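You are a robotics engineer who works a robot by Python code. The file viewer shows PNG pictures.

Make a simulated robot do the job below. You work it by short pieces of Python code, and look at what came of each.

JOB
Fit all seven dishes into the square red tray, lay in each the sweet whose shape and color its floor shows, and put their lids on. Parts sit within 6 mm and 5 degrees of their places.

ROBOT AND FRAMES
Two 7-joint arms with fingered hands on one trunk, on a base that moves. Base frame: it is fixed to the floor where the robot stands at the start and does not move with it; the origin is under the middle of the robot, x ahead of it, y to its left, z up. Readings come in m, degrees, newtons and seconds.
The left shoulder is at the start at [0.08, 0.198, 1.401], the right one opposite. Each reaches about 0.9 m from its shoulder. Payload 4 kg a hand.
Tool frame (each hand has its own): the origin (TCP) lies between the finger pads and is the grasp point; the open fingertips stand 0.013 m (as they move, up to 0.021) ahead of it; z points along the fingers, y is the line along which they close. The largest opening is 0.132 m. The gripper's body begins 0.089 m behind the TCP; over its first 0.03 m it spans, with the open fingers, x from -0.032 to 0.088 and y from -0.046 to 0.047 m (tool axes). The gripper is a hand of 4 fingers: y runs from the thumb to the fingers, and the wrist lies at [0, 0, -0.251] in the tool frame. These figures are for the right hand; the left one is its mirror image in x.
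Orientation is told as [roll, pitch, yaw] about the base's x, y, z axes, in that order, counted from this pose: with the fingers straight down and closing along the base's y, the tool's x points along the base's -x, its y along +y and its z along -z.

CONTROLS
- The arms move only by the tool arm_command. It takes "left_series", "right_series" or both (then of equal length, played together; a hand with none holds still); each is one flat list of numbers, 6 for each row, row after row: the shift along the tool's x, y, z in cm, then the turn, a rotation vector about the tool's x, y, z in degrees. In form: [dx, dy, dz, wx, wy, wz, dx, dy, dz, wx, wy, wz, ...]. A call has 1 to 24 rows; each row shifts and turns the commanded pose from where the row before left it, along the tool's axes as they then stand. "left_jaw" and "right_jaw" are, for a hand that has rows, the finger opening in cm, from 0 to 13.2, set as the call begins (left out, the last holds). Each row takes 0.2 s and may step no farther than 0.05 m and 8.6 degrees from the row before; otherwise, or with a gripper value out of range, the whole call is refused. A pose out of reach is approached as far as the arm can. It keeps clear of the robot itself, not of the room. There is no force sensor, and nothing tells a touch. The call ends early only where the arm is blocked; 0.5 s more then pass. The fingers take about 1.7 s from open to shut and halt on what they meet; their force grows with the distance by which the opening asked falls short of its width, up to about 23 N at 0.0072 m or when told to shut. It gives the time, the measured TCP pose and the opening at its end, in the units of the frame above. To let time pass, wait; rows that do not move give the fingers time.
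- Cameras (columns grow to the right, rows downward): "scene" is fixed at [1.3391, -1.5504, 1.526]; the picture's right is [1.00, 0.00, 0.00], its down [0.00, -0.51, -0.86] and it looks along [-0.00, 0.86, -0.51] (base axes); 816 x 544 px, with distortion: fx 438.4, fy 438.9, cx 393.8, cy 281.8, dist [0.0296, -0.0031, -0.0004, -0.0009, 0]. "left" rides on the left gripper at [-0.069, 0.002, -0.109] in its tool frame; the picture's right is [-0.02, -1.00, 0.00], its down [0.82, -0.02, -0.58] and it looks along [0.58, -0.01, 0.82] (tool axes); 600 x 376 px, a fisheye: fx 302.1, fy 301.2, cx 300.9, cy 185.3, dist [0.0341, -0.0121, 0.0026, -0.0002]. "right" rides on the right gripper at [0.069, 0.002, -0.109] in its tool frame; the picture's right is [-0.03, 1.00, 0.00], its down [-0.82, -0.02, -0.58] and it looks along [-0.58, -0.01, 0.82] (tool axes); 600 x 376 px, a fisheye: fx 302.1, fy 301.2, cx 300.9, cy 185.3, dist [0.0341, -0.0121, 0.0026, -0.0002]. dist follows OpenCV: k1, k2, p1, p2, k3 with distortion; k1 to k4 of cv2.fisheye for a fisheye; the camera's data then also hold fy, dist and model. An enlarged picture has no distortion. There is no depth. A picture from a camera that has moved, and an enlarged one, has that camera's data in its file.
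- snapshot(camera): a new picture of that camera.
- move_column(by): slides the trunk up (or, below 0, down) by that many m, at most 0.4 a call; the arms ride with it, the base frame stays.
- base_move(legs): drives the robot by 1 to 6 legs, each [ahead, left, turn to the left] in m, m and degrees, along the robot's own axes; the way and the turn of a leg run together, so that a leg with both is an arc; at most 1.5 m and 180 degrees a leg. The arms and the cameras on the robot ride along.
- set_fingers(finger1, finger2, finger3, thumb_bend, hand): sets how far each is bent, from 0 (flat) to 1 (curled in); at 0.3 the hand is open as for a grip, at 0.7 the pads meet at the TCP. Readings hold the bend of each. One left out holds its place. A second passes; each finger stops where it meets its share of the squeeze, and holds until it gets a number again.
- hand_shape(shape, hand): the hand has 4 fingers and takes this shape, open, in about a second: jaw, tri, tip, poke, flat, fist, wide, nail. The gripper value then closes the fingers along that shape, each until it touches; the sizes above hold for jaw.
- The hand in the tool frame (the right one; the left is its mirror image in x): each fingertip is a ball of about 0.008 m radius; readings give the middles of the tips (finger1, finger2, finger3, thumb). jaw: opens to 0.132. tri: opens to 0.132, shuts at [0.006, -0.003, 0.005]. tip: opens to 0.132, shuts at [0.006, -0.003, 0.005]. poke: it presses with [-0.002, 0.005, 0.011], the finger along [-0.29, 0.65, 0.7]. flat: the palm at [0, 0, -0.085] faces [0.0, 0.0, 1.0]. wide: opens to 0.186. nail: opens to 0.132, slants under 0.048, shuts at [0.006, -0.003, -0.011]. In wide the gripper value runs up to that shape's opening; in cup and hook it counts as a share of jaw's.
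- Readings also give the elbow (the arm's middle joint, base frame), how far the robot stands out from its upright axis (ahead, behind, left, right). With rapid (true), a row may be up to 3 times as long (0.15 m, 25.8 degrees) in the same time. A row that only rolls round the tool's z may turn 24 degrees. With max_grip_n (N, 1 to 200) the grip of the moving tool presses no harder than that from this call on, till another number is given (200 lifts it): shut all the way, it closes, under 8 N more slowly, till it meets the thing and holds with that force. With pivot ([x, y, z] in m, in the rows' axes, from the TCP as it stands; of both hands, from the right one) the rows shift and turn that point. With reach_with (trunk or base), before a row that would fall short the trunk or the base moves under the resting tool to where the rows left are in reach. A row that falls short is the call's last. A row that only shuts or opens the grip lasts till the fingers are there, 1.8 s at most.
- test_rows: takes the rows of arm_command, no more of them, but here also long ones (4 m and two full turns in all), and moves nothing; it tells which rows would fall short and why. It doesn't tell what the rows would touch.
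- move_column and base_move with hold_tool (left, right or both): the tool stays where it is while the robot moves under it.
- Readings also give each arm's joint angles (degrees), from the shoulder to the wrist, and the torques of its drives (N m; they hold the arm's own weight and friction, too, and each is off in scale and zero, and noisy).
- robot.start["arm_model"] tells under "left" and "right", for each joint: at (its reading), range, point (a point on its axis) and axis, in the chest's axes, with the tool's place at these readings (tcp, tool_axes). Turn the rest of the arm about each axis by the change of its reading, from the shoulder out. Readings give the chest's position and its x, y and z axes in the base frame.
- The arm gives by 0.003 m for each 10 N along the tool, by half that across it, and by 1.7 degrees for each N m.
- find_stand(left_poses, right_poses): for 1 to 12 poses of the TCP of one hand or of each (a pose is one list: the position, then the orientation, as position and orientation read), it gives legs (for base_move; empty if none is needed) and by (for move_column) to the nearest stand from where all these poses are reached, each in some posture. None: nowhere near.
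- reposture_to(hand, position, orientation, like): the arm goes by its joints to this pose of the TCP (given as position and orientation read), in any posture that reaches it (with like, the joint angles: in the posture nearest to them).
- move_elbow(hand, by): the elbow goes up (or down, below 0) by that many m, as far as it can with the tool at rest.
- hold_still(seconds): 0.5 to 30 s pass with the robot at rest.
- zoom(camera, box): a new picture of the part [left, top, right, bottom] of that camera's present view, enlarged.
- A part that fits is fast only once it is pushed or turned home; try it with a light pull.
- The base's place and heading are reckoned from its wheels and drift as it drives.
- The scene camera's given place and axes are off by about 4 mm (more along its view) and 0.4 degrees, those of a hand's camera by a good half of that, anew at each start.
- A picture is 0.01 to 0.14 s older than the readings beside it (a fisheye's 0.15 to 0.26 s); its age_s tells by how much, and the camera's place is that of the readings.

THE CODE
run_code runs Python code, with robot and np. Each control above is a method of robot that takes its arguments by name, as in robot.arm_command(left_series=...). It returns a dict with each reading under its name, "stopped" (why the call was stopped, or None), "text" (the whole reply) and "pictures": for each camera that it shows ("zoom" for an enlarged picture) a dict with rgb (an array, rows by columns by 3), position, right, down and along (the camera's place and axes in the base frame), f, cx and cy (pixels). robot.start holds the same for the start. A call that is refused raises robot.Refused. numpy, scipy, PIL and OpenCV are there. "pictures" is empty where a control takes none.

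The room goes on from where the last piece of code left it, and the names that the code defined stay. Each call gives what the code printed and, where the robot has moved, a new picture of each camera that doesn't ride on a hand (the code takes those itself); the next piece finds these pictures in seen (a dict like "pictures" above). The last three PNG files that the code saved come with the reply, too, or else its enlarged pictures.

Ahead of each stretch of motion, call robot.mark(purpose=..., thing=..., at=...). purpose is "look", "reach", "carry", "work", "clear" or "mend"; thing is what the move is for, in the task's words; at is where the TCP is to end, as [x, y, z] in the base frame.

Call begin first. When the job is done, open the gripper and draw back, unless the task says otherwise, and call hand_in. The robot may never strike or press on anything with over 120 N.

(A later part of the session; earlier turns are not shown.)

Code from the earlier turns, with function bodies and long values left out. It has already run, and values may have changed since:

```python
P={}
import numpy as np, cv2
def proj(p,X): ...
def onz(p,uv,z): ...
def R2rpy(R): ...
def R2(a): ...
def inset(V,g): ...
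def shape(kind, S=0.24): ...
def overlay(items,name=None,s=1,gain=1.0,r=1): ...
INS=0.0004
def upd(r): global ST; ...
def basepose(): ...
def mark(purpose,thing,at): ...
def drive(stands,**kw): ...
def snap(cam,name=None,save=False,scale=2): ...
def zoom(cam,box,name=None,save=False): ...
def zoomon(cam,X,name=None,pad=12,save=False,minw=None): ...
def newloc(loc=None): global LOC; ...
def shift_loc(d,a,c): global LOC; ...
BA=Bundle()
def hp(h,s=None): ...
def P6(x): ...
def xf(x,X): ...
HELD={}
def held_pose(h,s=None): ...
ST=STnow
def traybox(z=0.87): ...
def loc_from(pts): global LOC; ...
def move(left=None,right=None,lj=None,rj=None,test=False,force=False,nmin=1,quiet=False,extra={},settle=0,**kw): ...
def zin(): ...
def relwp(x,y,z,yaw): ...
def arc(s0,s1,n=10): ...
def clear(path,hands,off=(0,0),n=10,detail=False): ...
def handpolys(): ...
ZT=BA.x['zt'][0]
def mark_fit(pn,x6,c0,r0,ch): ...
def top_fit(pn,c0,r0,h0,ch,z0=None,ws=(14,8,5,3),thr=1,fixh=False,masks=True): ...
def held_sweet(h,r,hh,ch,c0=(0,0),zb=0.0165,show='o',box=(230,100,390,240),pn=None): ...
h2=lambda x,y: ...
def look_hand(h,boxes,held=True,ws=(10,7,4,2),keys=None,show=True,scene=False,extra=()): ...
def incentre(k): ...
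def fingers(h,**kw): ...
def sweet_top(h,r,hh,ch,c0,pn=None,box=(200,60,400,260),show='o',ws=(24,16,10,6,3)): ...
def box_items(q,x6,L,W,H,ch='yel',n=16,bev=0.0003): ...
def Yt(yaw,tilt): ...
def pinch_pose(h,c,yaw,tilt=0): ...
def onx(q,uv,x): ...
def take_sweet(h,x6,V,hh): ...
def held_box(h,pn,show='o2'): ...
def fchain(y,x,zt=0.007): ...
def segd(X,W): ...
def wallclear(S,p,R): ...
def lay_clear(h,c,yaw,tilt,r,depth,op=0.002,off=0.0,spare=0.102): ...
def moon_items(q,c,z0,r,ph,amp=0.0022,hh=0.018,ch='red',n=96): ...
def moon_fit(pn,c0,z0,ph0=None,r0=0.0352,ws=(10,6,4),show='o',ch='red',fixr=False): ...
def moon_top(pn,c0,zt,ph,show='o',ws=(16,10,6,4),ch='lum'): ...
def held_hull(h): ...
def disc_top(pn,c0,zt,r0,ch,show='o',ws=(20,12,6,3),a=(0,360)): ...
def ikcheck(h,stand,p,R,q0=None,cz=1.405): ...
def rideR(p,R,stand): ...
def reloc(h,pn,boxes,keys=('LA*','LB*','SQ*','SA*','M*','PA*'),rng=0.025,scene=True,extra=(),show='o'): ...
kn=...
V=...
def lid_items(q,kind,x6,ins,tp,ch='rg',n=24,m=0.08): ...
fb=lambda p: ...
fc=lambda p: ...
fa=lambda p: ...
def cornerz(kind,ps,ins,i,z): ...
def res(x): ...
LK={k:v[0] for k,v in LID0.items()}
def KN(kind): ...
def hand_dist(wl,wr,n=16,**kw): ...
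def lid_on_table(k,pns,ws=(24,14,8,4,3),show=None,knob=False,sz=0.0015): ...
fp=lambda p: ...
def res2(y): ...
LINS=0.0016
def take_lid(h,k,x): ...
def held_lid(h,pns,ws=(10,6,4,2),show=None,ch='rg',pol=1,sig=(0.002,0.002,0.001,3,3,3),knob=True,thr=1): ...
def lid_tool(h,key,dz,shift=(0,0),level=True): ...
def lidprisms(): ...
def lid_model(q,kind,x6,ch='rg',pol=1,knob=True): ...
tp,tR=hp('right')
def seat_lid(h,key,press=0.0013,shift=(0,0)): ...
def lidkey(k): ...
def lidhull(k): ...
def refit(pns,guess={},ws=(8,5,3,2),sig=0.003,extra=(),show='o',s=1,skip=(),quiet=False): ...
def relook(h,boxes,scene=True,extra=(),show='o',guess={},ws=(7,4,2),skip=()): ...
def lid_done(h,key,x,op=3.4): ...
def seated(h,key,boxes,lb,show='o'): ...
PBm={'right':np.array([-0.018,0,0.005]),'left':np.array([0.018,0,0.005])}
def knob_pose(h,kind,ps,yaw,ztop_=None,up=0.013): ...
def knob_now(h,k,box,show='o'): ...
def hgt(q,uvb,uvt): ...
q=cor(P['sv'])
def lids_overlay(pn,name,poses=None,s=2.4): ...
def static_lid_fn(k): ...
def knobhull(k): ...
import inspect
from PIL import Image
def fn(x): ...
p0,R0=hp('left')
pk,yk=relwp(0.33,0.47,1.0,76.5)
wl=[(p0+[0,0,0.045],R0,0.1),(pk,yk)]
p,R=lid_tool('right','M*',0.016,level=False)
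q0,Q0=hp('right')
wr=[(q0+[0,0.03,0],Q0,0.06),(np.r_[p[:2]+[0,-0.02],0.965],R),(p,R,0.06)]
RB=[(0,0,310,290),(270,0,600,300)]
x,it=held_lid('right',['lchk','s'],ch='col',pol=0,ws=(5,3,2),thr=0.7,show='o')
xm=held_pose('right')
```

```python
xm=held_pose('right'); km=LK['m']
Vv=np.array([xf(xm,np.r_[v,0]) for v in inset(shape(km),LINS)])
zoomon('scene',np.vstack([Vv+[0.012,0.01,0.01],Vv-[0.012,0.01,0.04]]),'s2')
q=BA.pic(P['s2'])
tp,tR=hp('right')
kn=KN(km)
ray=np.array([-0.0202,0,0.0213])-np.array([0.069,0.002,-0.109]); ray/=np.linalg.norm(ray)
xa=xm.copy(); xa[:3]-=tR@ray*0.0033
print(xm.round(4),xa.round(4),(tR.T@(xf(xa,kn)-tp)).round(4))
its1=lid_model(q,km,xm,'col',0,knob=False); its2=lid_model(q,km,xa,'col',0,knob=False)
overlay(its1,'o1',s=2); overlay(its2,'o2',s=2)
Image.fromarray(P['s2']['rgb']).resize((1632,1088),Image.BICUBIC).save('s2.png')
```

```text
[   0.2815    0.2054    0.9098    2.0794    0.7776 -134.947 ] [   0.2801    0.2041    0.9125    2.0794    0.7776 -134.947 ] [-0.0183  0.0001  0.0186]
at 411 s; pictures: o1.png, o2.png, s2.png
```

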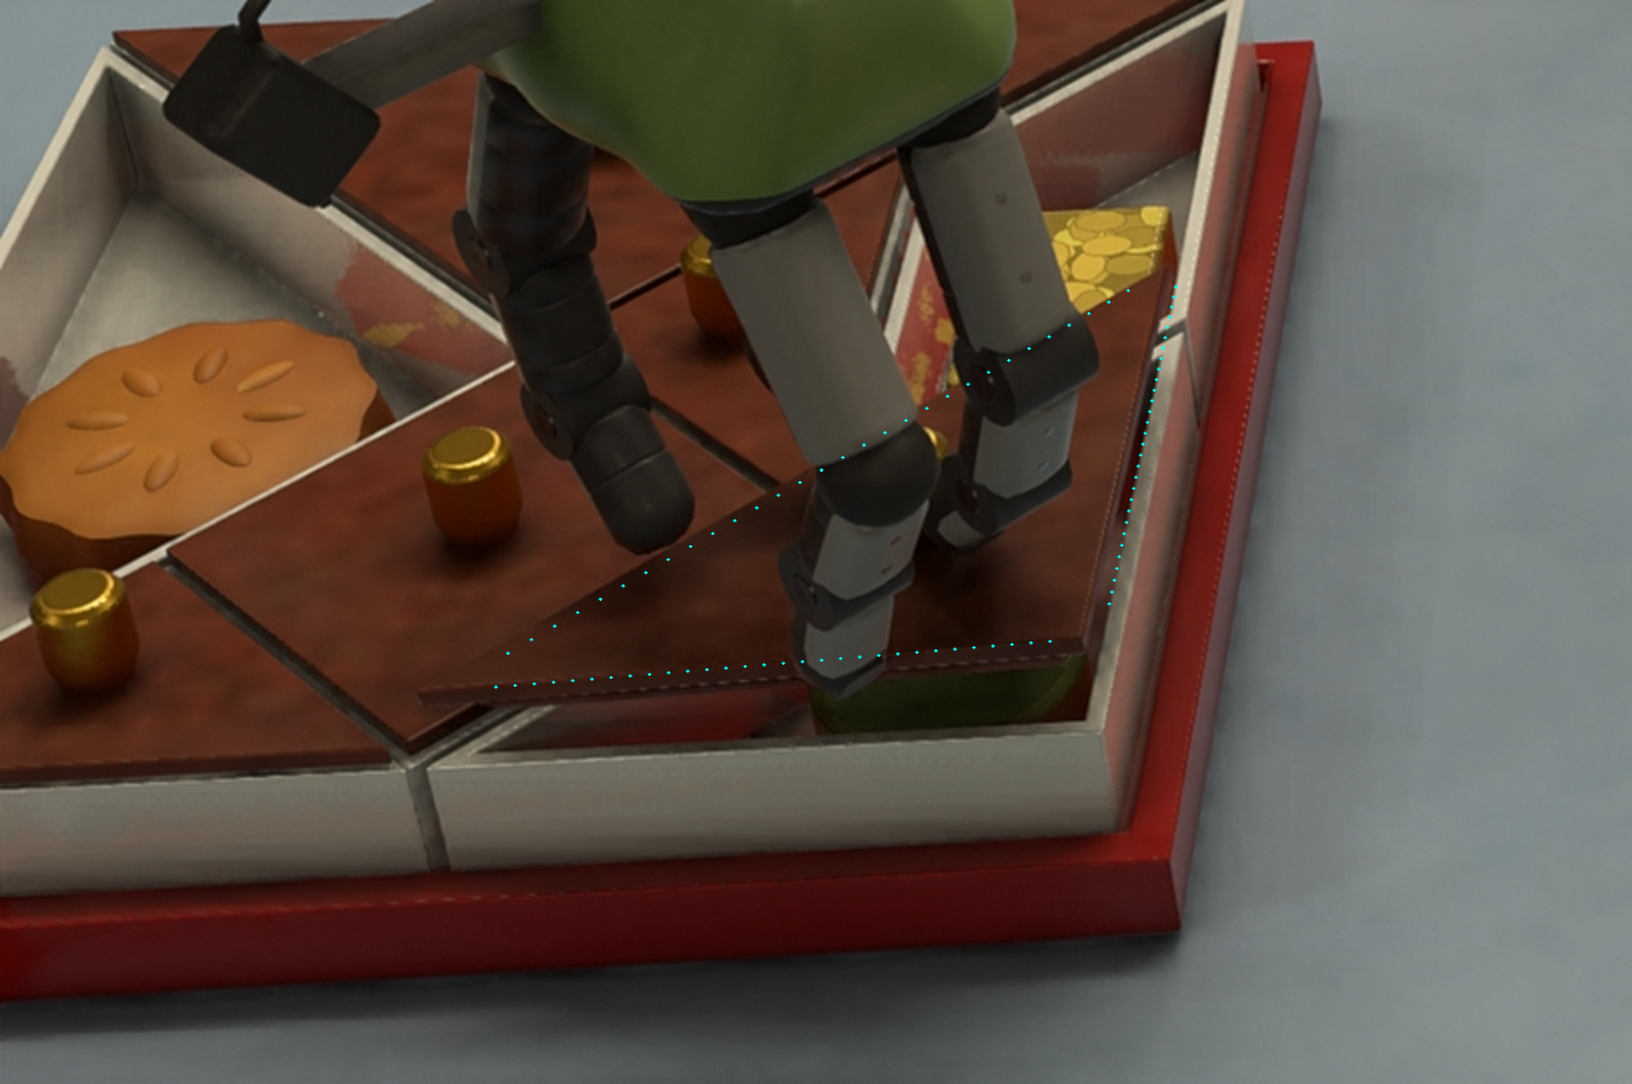

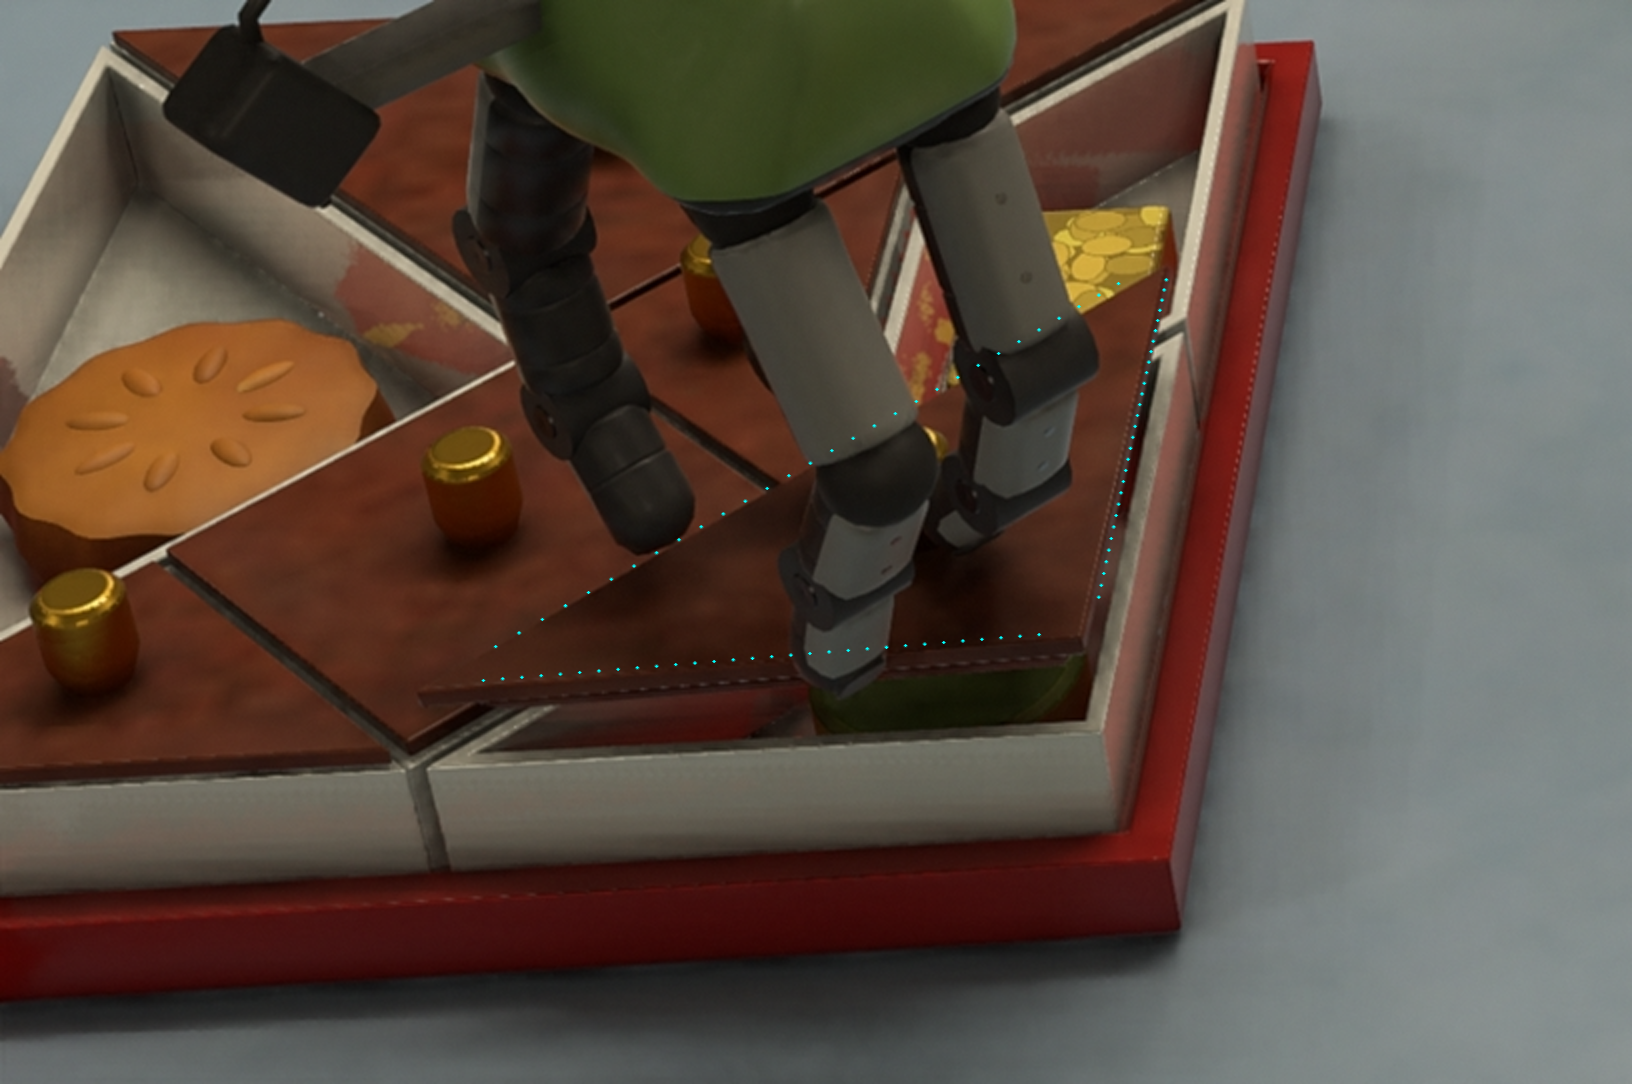

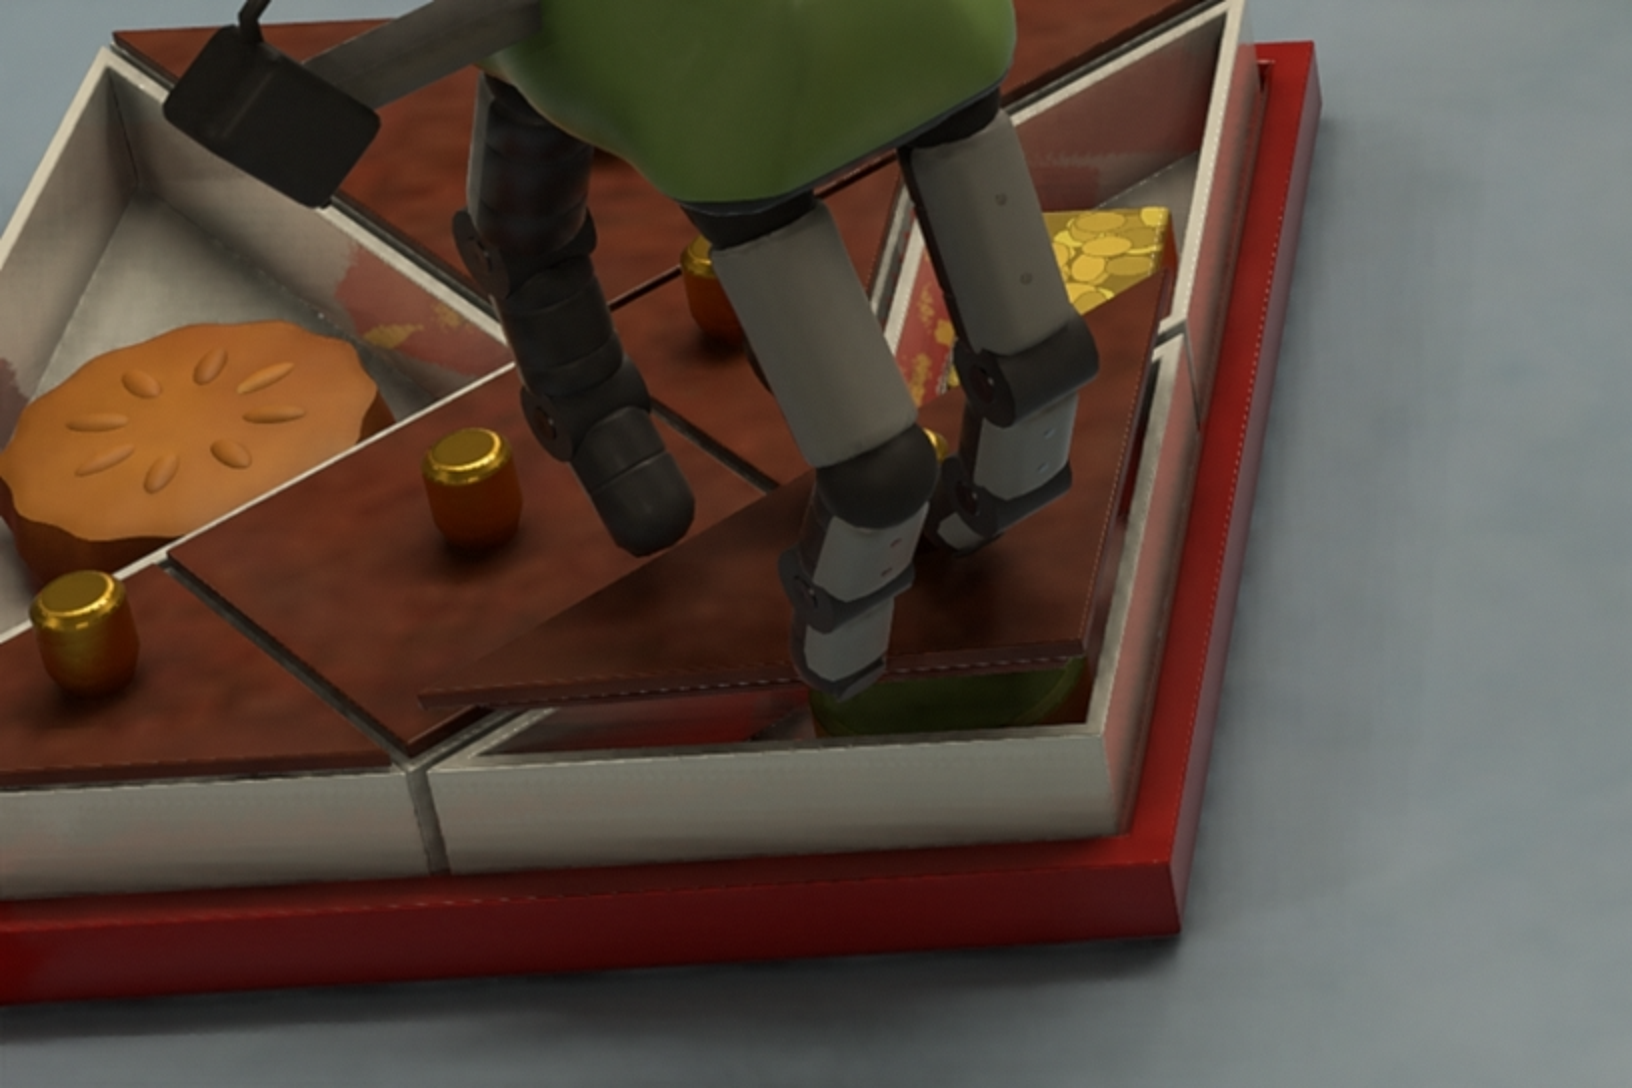

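```python
from scipy.optimize import least_squares
Vl=np.array([np.r_[v,0] for v in inset(shape(km),LINS)])
def pr_(x): return proj(q,np.array([xf(x,v) for v in Vl]))
print((pr_(xa)*2+0.5).round(0))
obs=np.array([(420,690),(1081,637),(1166,268)])
uv=pr_(xa)*2+0.5; idx=[int(np.argmin(np.linalg.norm(uv-o,axis=1))) for o in obs]
for z in (0.9115,0.9125):
  for tl in ([2.08,0.78],[1.2,0.2],[0,0]):
    f=lambda y:((pr_(np.r_[y[0],y[1],z,tl,y[2]])*2+0.5)[idx]-obs).ravel()
    r=least_squares(f,[xa[0],xa[1],xa[5]],x_scale=[1e-3,1e-3,1]); print(z,tl,r.x.round(4),r.fun.round(1))
# dish corners for comparison
d=BA.x['M*']; Vd=np.array([np.r_[R2(d[2])@v+d[:2],zin()] for v in inset(shape(km),INS)]); print((proj(q,Vd)*2+0.5).round(0))
```

```text
[[1172.  252.]
 [ 430.  684.]
 [1091.  630.]]
0.9115 [2.08, 0.78] [   0.2787    0.2029 -135.4288] [-0.5  1.8 -0.5  3.8  1.1 -6.9]
0.9115 [1.2, 0.2] [   0.2787    0.2029 -135.027 ] [-1.1 -1.6  2.1  6.3 -1.2 -5.9]
0.9115 [0, 0] [   0.2787    0.2029 -134.7595] [-1.4 -4.2  4.3 10.4 -3.1 -7.7]
0.9125 [2.08, 0.78] [   0.279     0.2017 -135.4147] [-1.2  2.  -0.1  3.8  1.5 -7.4]
0.9125 [1.2, 0.2] [   0.2791    0.2017 -135.012 ] [-1.8 -1.4  2.6  6.4 -0.9 -6.4]
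0.9125 [0, 0] [   0.2791    0.2017 -134.7438] [-2.1 -4.   4.7 10.5 -2.8 -8.2]
[[1185.  328.]
 [ 421.  770.]
 [1103.  732.]]
at 411 s; pictures: none, as the robot has not moved
```

```python
xb=np.array([0.2795,0.2033,0.912,1.6,0.5,-135.05]); pp,RR_=P6(xb); HELD['right']['rel']=(tR.T@(pp-tp),tR.T@RR_)
seat_lid('right','M*')
robot.hold_still(seconds=0.5)
n=relook('right',RB,show=None,skip=['M*'],ws=(5,3,2)); zoom('right',(170,20,440,320),'lchk')
x,it=held_lid('right',['lchk','s'],ch='col',pol=0,ws=(3,2),show='o',thr=0.7,sig=(0.001,0.001,0.0007,2,2,2))
zoomon('scene',np.vstack([Vv+[0.012,0.01,0.01],Vv-[0.012,0.01,0.04]]),'s2'); Image.fromarray(P['s2']['rgb']).resize((1632,1088),Image.BICUBIC).save('s2.png')
```

```text
down 0.0175
right [0.2717 0.1869 0.9154] [ 1.3   0.3  44.93] gap 0.0414 q [-17.2, 17.0, 33.8, 46.0, 139.9, 120.6, 20.9]
base [-0.29   0.232 -0.47 ] chest z 1.4063 t 412.0 stopped None
pts 533 inl 458 med 0.26
dishes {'L1': ([-1.4, 0.2], 0.1), 'P': ([1.3, 1.0], 0.4)} lids {'L2': ([-1.4, -0.7], 0.1), 'S1': ([1.2, 0.4], -0.2), 'Q': ([0.2, 0.5], -0.1), 'S2': ([0.3, -0.1], 0.1)}
right [0.271  0.1865 0.9141] [ 1.44  0.33 45.08]
  fit: 139/200 pts, inl 125, med 0.18px
right lid at [   0.2779    0.2043    0.8955    0.9005    0.094  -134.8001] knob in tool [-0.0177  0.0004  0.0184] moved [-0.      0.0006  0.0007  0.8596  0.0215  0.1305]
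at 413 s; pictures: scene, o.png, s2.png
```

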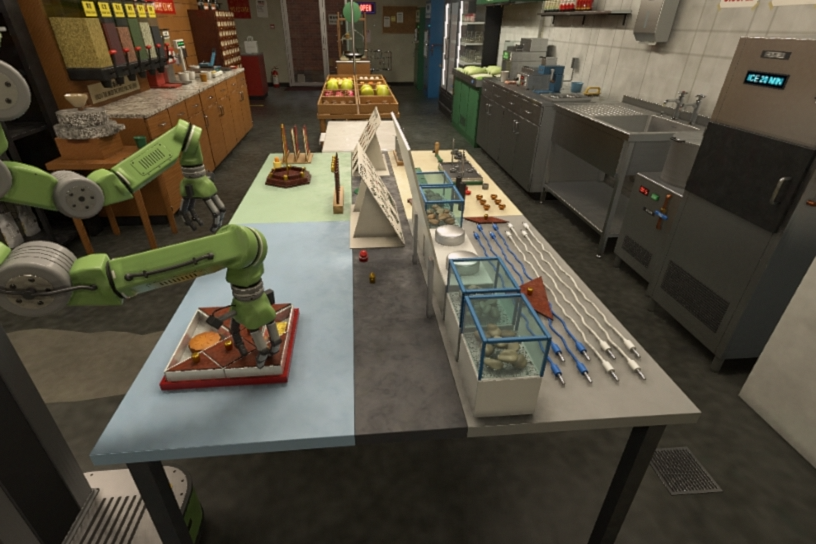

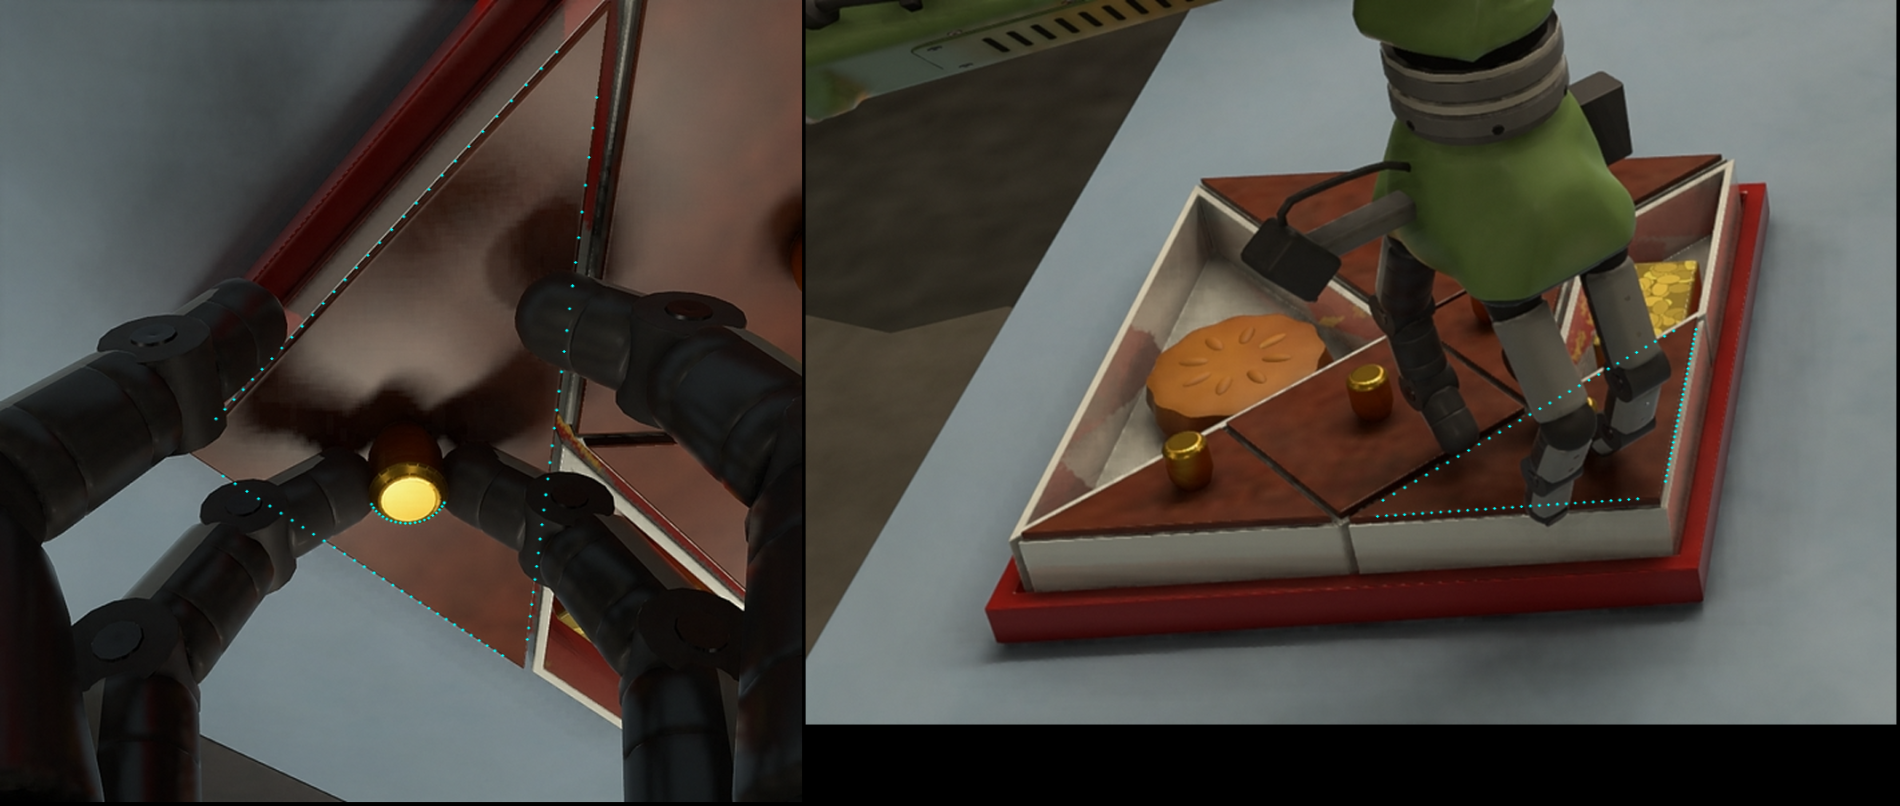

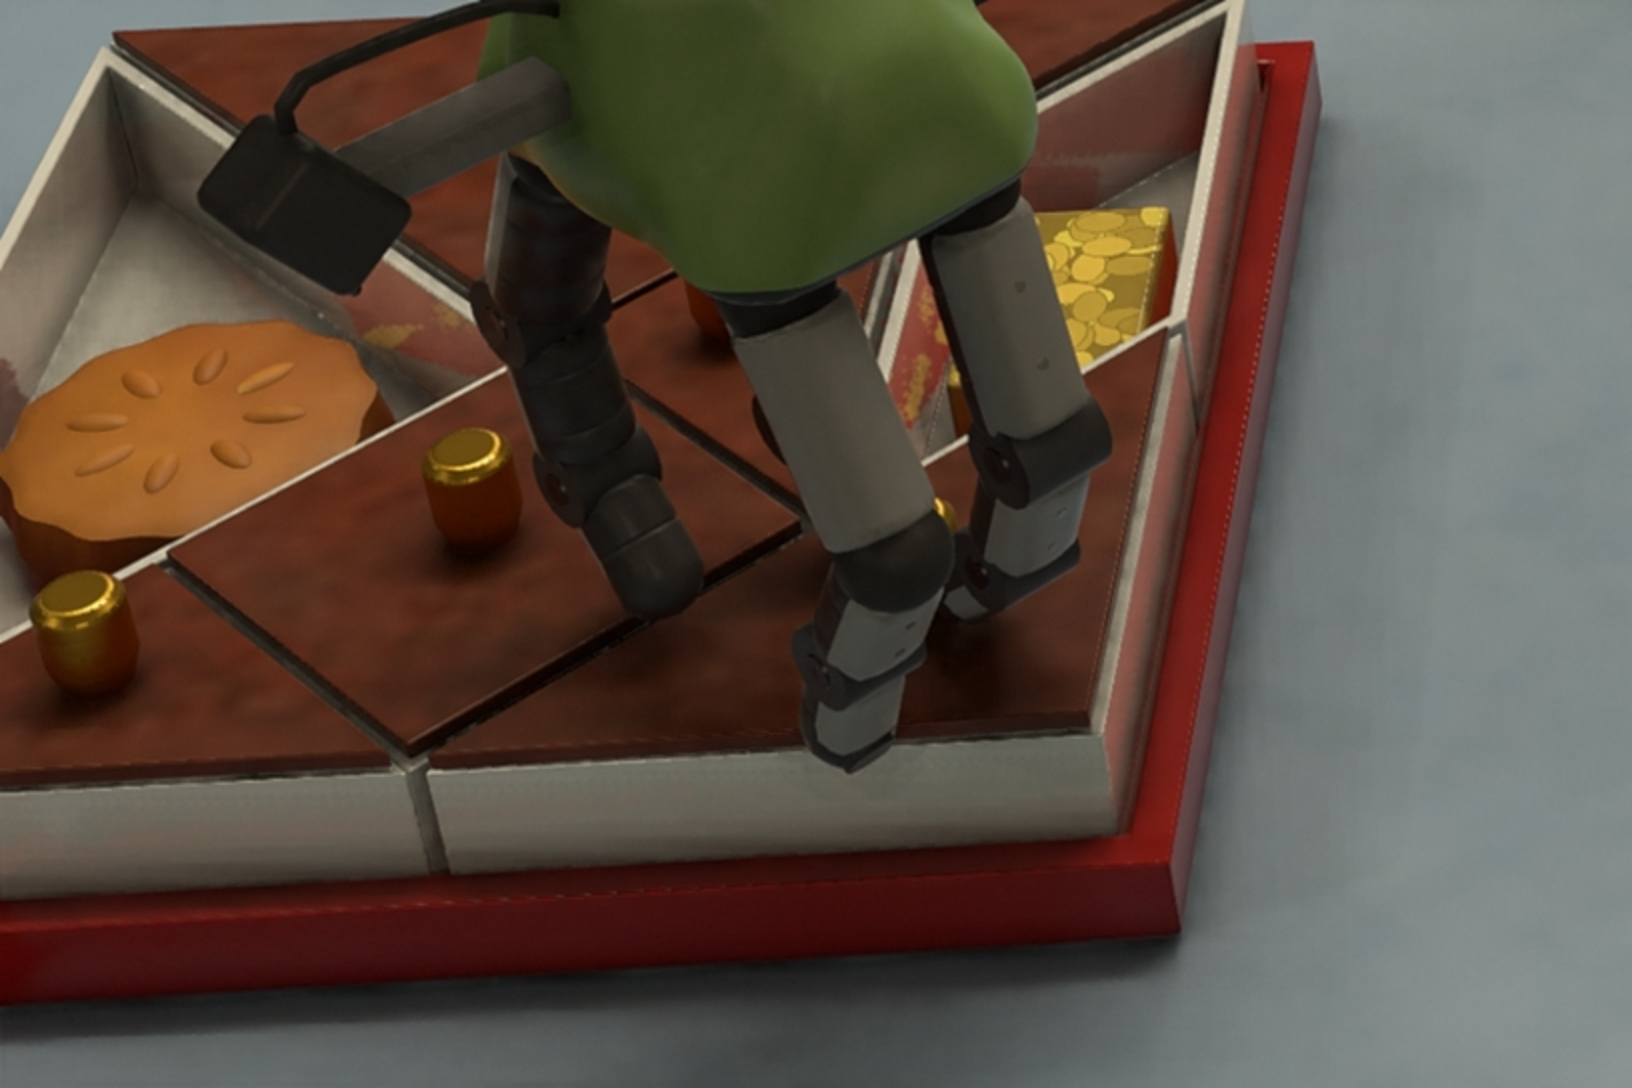

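```python
lid_done('right','M*',x,4.0); upd(robot.hold_still(seconds=0.6))
print(ST['right_fingertips'])
zoom('scene',(410,150,560,250),'f1'); zoom('scene',(440,215,660,400),'f2')
x1,i1=lid_on_table('p',['f1'],ws=(10,6,4,2),show='o1',sz=0.0005); x2,i2=lid_on_table('lB',['f2'],ws=(10,6,4,2),show='o2',sz=0.0005)
print(KN(LK['p']),KN(LK['lB']),PBm)
```

```text
right gap 0.0317 bend [0.57, 0.64, 0.66, 0.57] None
[[0.0183, 0.028, 0.0052], [-0.0176, 0.0285, 0.0065], [-0.0175, -0.0283, 0.0055], [0.0179, -0.0277, 0.0045]]
  fit: 110/120 pts, inl 90, med 0.51px
p [   0.9863    0.9985 -177.2334    0.8604] was [   0.9929    0.9975 -179.5186]
  fit: 69/90 pts, inl 54, med 0.30px
lB [ 0.9803  0.4435 76.6402  0.8603] was [ 0.981   0.4441 76.5254]
[0. 0. 0.] [0.     0.0097 0.    ] {'right': array([-0.018,  0.   ,  0.005]), 'left': array([0.018, 0.   , 0.005])}
at 414 s; pictures: scene, o1.png, o2.png
```

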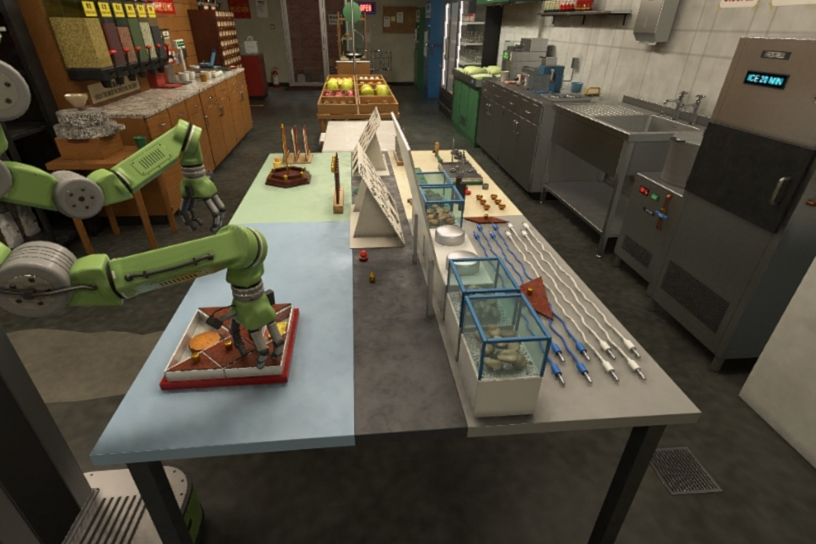

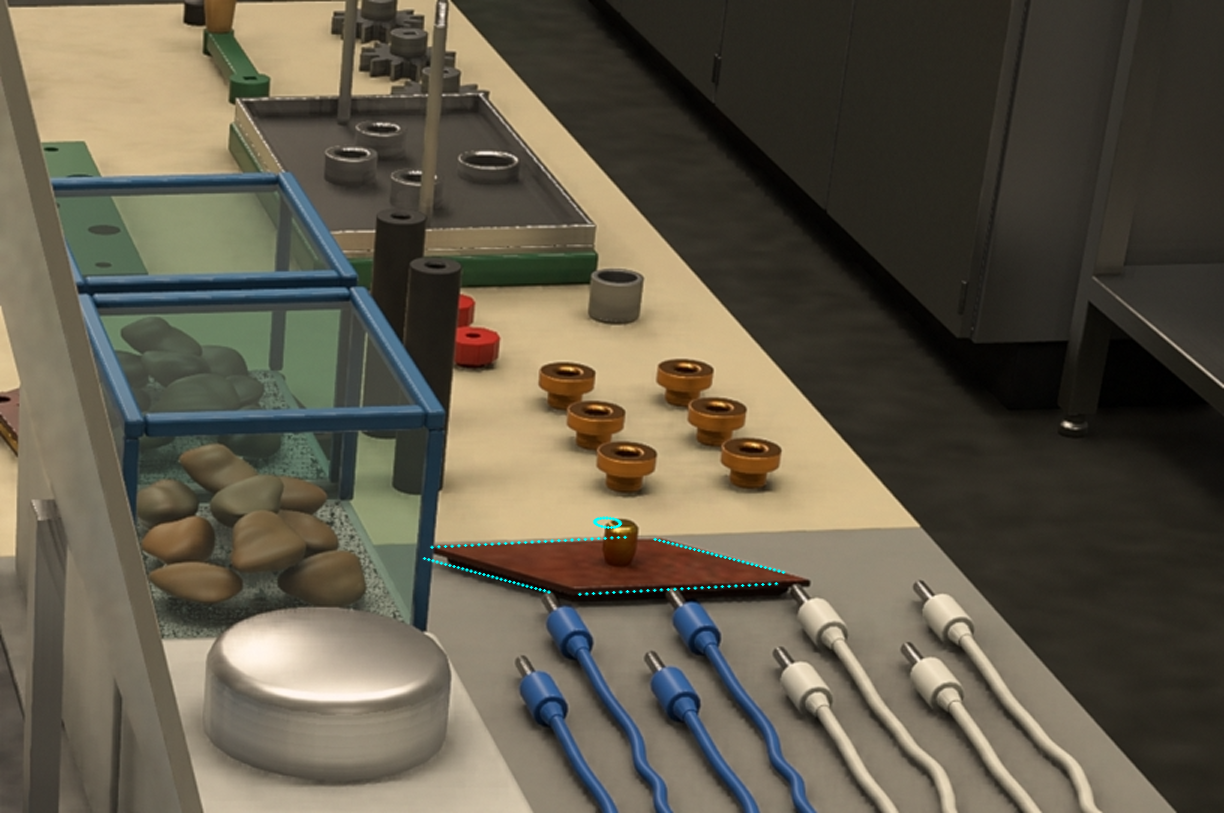

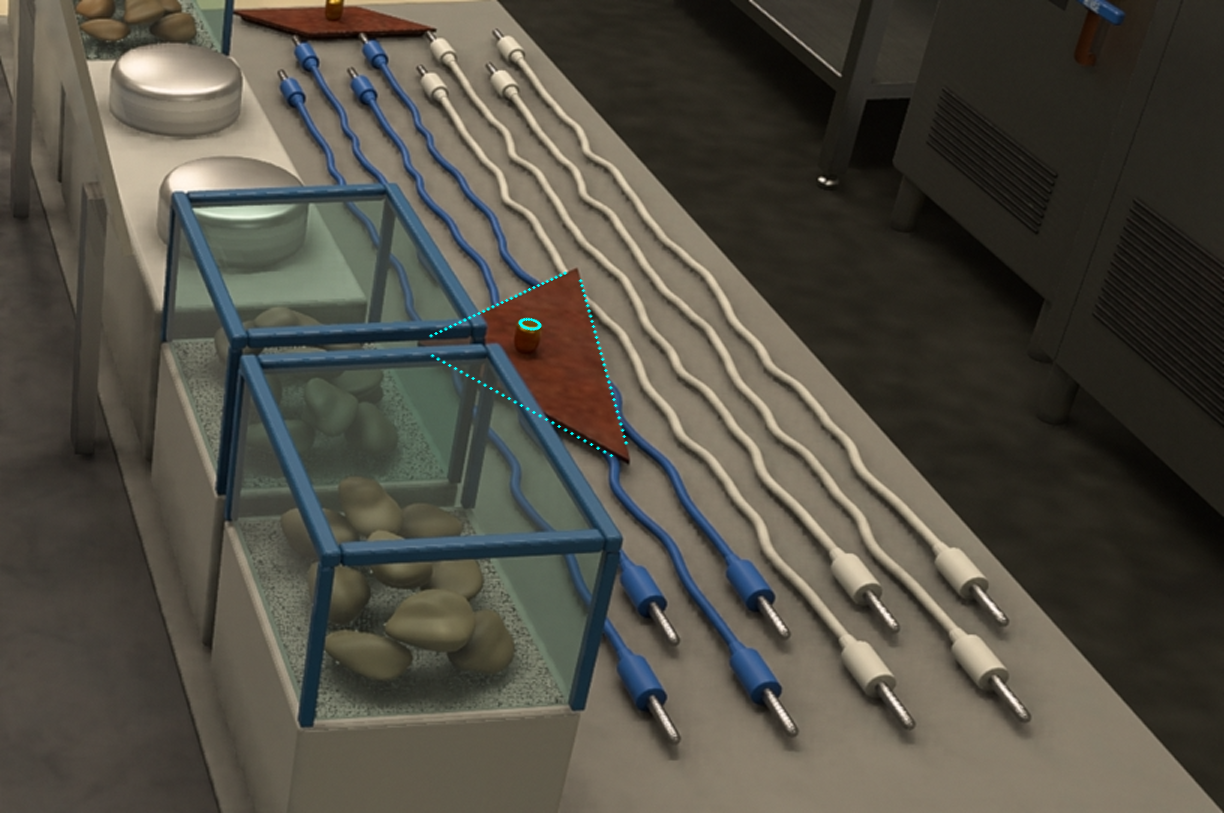

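```python
q=BA.pic(P['f1'])
def oz(px,py,z): return onz(q,np.array([[px/1.5,py/1.5]]),z)
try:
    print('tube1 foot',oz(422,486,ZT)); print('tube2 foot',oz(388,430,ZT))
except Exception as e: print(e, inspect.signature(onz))
for nm,ft,top in [('t1',(422,486),265),('t2',(388,430),217)]:
    f=np.ravel(oz(*ft,ZT))
    for z in np.arange(0.9,1.05,0.002):
        if proj(q,np.array([[f[0],f[1],z]]))[0][1]*1.5<top: print(nm,f.round(3),'top',z.round(3)); break
print('tank corner',oz(436,412,1.04),oz(358,290,1.04),oz(287,176,1.04))
hpz=handpolys(); print([np.round(a,3).tolist() for a in hpz])
```

```text
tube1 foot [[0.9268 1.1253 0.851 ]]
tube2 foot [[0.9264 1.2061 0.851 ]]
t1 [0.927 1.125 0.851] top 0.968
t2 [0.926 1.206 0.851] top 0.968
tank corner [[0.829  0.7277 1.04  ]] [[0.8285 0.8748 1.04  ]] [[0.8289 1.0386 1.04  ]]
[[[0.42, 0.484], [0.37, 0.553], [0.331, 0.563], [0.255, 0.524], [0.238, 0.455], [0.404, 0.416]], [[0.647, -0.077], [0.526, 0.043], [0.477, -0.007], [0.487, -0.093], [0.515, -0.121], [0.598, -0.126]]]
at 414 s; pictures: none, as the robot has not moved
```

```python
b=basepose(); tp,tR=hp('right'); rel=(tp[:2]-b[:2])@R2(b[2]); ry=R2rpy(tR)[2]-b[2]
def rpoly(x,y,yaw): return (np.array(hpz[1])-rel)@R2(yaw-ry).T+[x,y]
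Fp=(1.44,0.62,180)
route=[(-0.36,-0.15,25),(0.1,-0.52,80),(0.72,-0.52,90),(1.121,-0.337,119),(1.511,-0.101,122),(1.52,0.24,170),Fp]
for xy in [(0.40,-0.42),(0.42,-0.41),(0.44,-0.40)]:
    c=clear([b]+route,[hpz[0],rpoly(*xy,90)],(0,0),20,True); print(xy,{k:round(float(v),3) for k,v in c.items()})
```

```text
(0.4, -0.42) {'leg': 0.069, 'leg0': 0.085, 'sign': 0.073, 'wallA': 0.226, 'wallB': 0.137, 'wallC': 0.3, 'top': 0.299, 'tank0': 0.023, 'hw0': 0.606, 'tank1': 0.087, 'hw1': 0.44}
(0.42, -0.41) {'leg': 0.069, 'leg0': 0.085, 'sign': 0.073, 'wallA': 0.226, 'wallB': 0.137, 'wallC': 0.3, 'top': 0.299, 'tank0': 0.023, 'hw0': 0.606, 'tank1': 0.066, 'hw1': 0.459}
(0.44, -0.4) {'leg': 0.069, 'leg0': 0.085, 'sign': 0.073, 'wallA': 0.226, 'wallB': 0.137, 'wallC': 0.3, 'top': 0.299, 'tank0': 0.023, 'hw0': 0.606, 'tank1': 0.046, 'hw1': 0.478}
at 414 s; pictures: none, as the robot has not moved
```

```python
import time
H2=[hpz[0],rpoly(0.41,-0.415,90)]
def score(r,n=10):
    c=clear(r,H2,(0,0),n,True); v=np.array([c[k] for k in ('leg','sign','tank0','tank1','wallA','wallB')]); return -np.log(np.sum(np.exp(-v/0.005)))*0.005,c
rng=np.random.default_rng(0); best=np.array(route[2:],float); sb,_=score([tuple(r) for r in best]); t0=time.time(); print(sb)
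it=0
while time.time()-t0<40 and it<1500:
    it+=1; c_=best.copy(); i=rng.integers(0,4); c_[i]+=rng.normal(size=3)*[0.015,0.015,3]*rng.choice([0.4,1,2])
    s,_=score([tuple(r) for r in c_])
    if s>sb+1e-5: best,sb=c_,s
print(it,sb,best.round(3))
r2=route[:2]+[tuple(r) for r in best.round(3)]
print({k:round(float(v),3) for k,v in clear([b]+r2,H2,(0,0),30,True).items()})
```

```text
0.022603240458014998
753 0.06764117585493605 [[  0.72   -0.52   90.   ]
 [  1.093  -0.372 121.074]
 [  1.47   -0.103 130.421]
 [  1.52    0.24  170.   ]
 [  1.44    0.62  180.   ]]
{'leg': 0.072, 'leg0': 0.084, 'sign': 0.07, 'wallA': 0.223, 'wallB': 0.137, 'wallC': 0.33, 'top': 0.301, 'tank0': 0.086, 'hw0': 0.578, 'tank1': 0.075, 'hw1': 0.515}
at 414 s; pictures: none, as the robot has not moved
```

```python
p0,R0=hp('right'); pk,yk=relwp(0.41,-0.415,1.0,90)
mark('clear','lid of the medium triangle dish',pk)
move(right=[(p0+[0,0,0.045],R0,0.1),(pk,yk)])
for rr in (r2,r2[:5]+r2[6:]):
    print({k:round(float(v),3) for k,v in clear([basepose()]+rr,handpolys(),(0,0),30,True).items()})
zoomon('scene',np.vstack([traybox(0.85),traybox(0.93)]),'s'); Image.fromarray(P['s']['rgb']).resize((1632,1088),Image.BICUBIC).save('s2.png')
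```

```text
right [ 0.1155 -0.1872  1.002 ] [ 0.2 -0.1 89.7] gap 0.0394 q [33.6, -24.8, 84.1, 47.2, 129.1, 135.7, -84.3]
base [-0.29   0.232 -0.399] chest z 1.4104 t 417.2 stopped None
{'leg': 0.072, 'leg0': 0.084, 'sign': 0.07, 'wallA': 0.223, 'wallB': 0.137, 'wallC': 0.33, 'top': 0.301, 'tank0': 0.086, 'hw0': 0.578, 'tank1': 0.076, 'hw1': 0.511}
{'leg': 0.072, 'leg0': 0.084, 'sign': 0.07, 'wallA': 0.223, 'wallB': 0.137, 'wallC': 0.321, 'top': 0.28, 'tank0': 0.077, 'hw0': 0.578, 'tank1': 0.076, 'hw1': 0.511}
at 417 s; pictures: scene, s2.png
```

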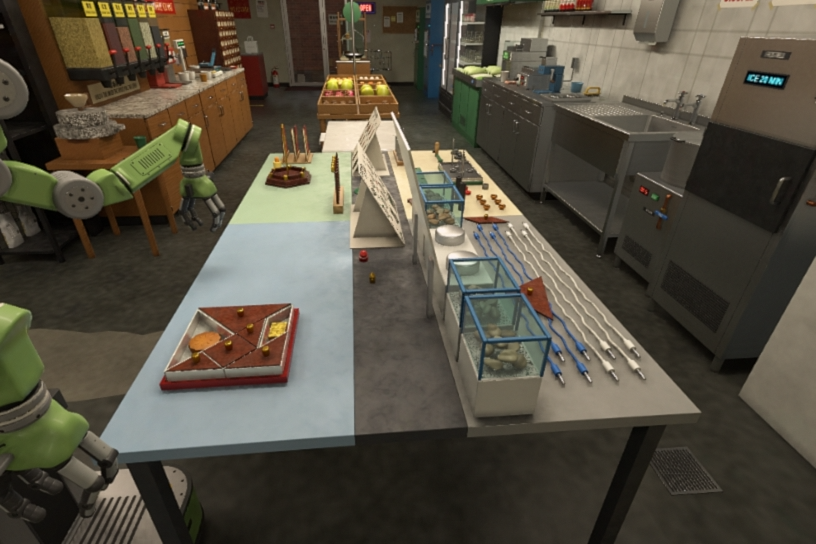

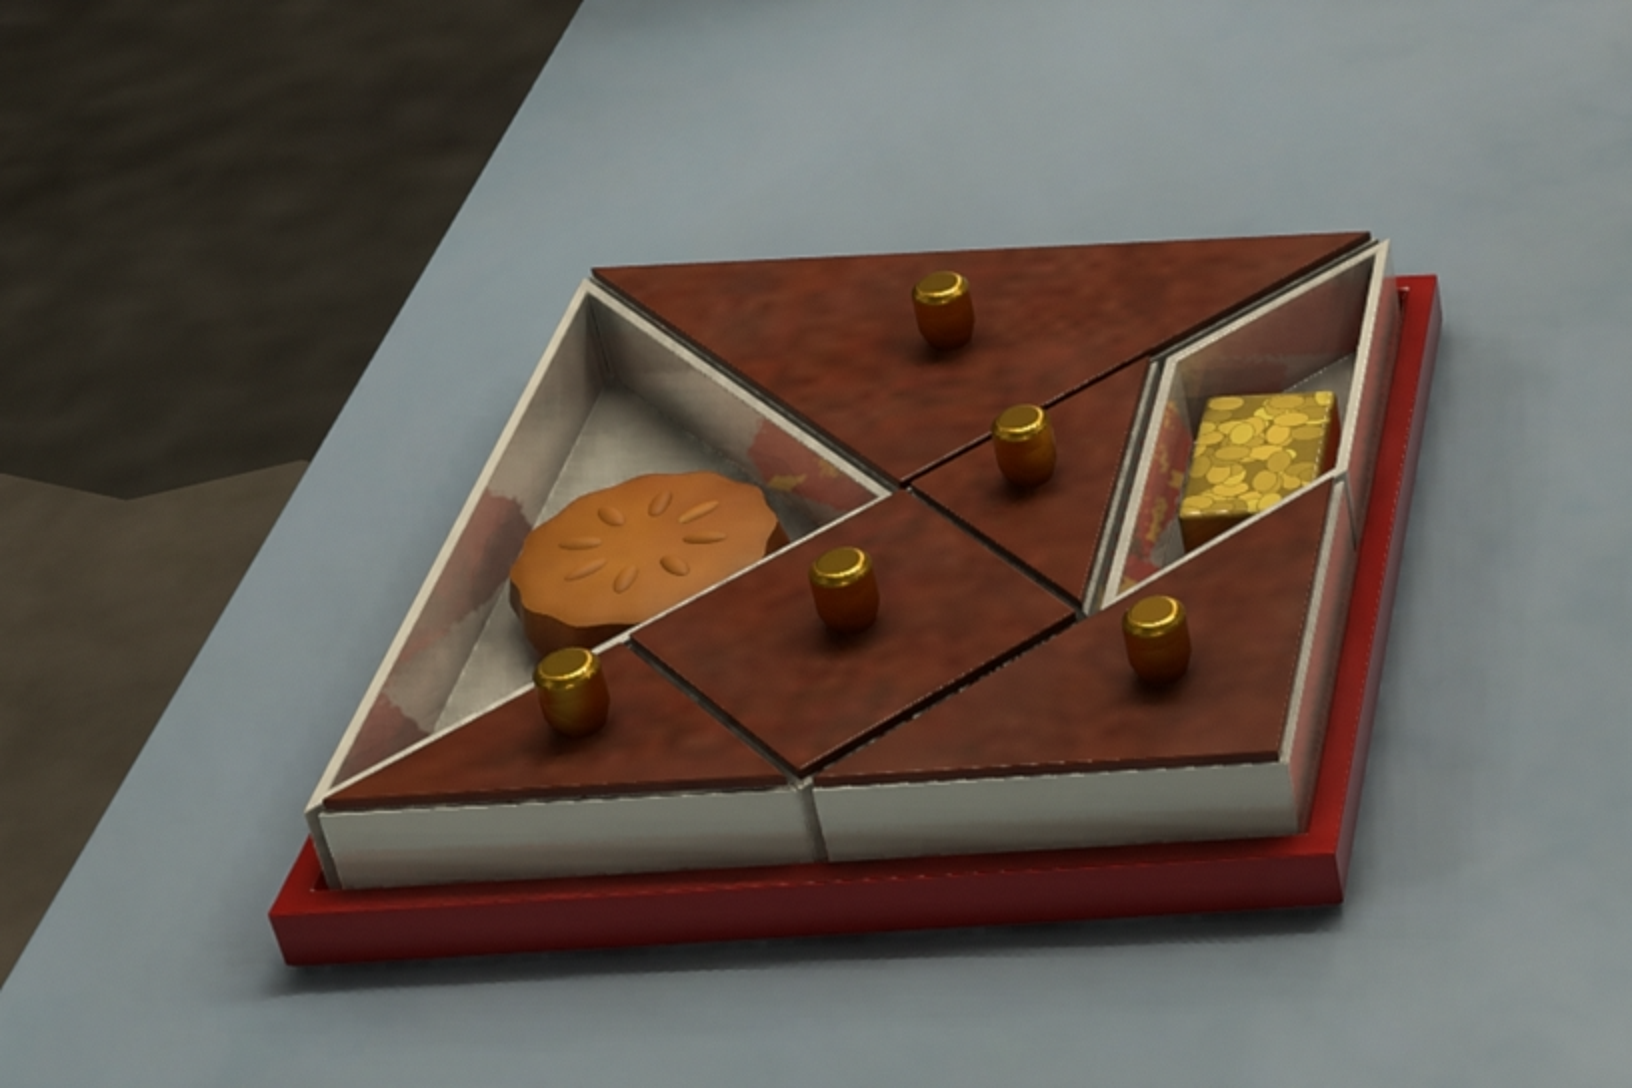

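```python
mark('reach','lids of the parallelogram and the large triangle dish',[1.03,1.035,1.0])
r3=r2[:5]+r2[6:]
drive(r3)
newloc()
upd(robot.hold_still(seconds=0.5))
snap('left','l0'); snap('right','r0')
Image.fromarray(np.vstack([P['l0']['rgb'],P['r0']['rgb']])).resize((1200,1504)).save('lr.png')
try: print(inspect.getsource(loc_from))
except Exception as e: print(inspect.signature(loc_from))
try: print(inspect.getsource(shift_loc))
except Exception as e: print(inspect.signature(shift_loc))
```

```text
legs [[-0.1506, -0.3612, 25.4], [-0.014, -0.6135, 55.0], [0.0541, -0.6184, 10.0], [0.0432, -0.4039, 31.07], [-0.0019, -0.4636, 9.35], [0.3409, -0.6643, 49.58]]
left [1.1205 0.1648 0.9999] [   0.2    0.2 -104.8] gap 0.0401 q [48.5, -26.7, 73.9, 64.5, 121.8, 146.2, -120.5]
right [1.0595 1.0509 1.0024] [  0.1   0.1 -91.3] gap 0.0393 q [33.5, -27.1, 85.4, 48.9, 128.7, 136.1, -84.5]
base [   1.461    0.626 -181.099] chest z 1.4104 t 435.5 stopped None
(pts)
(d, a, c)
at 436 s; pictures: scene, lr.png
```

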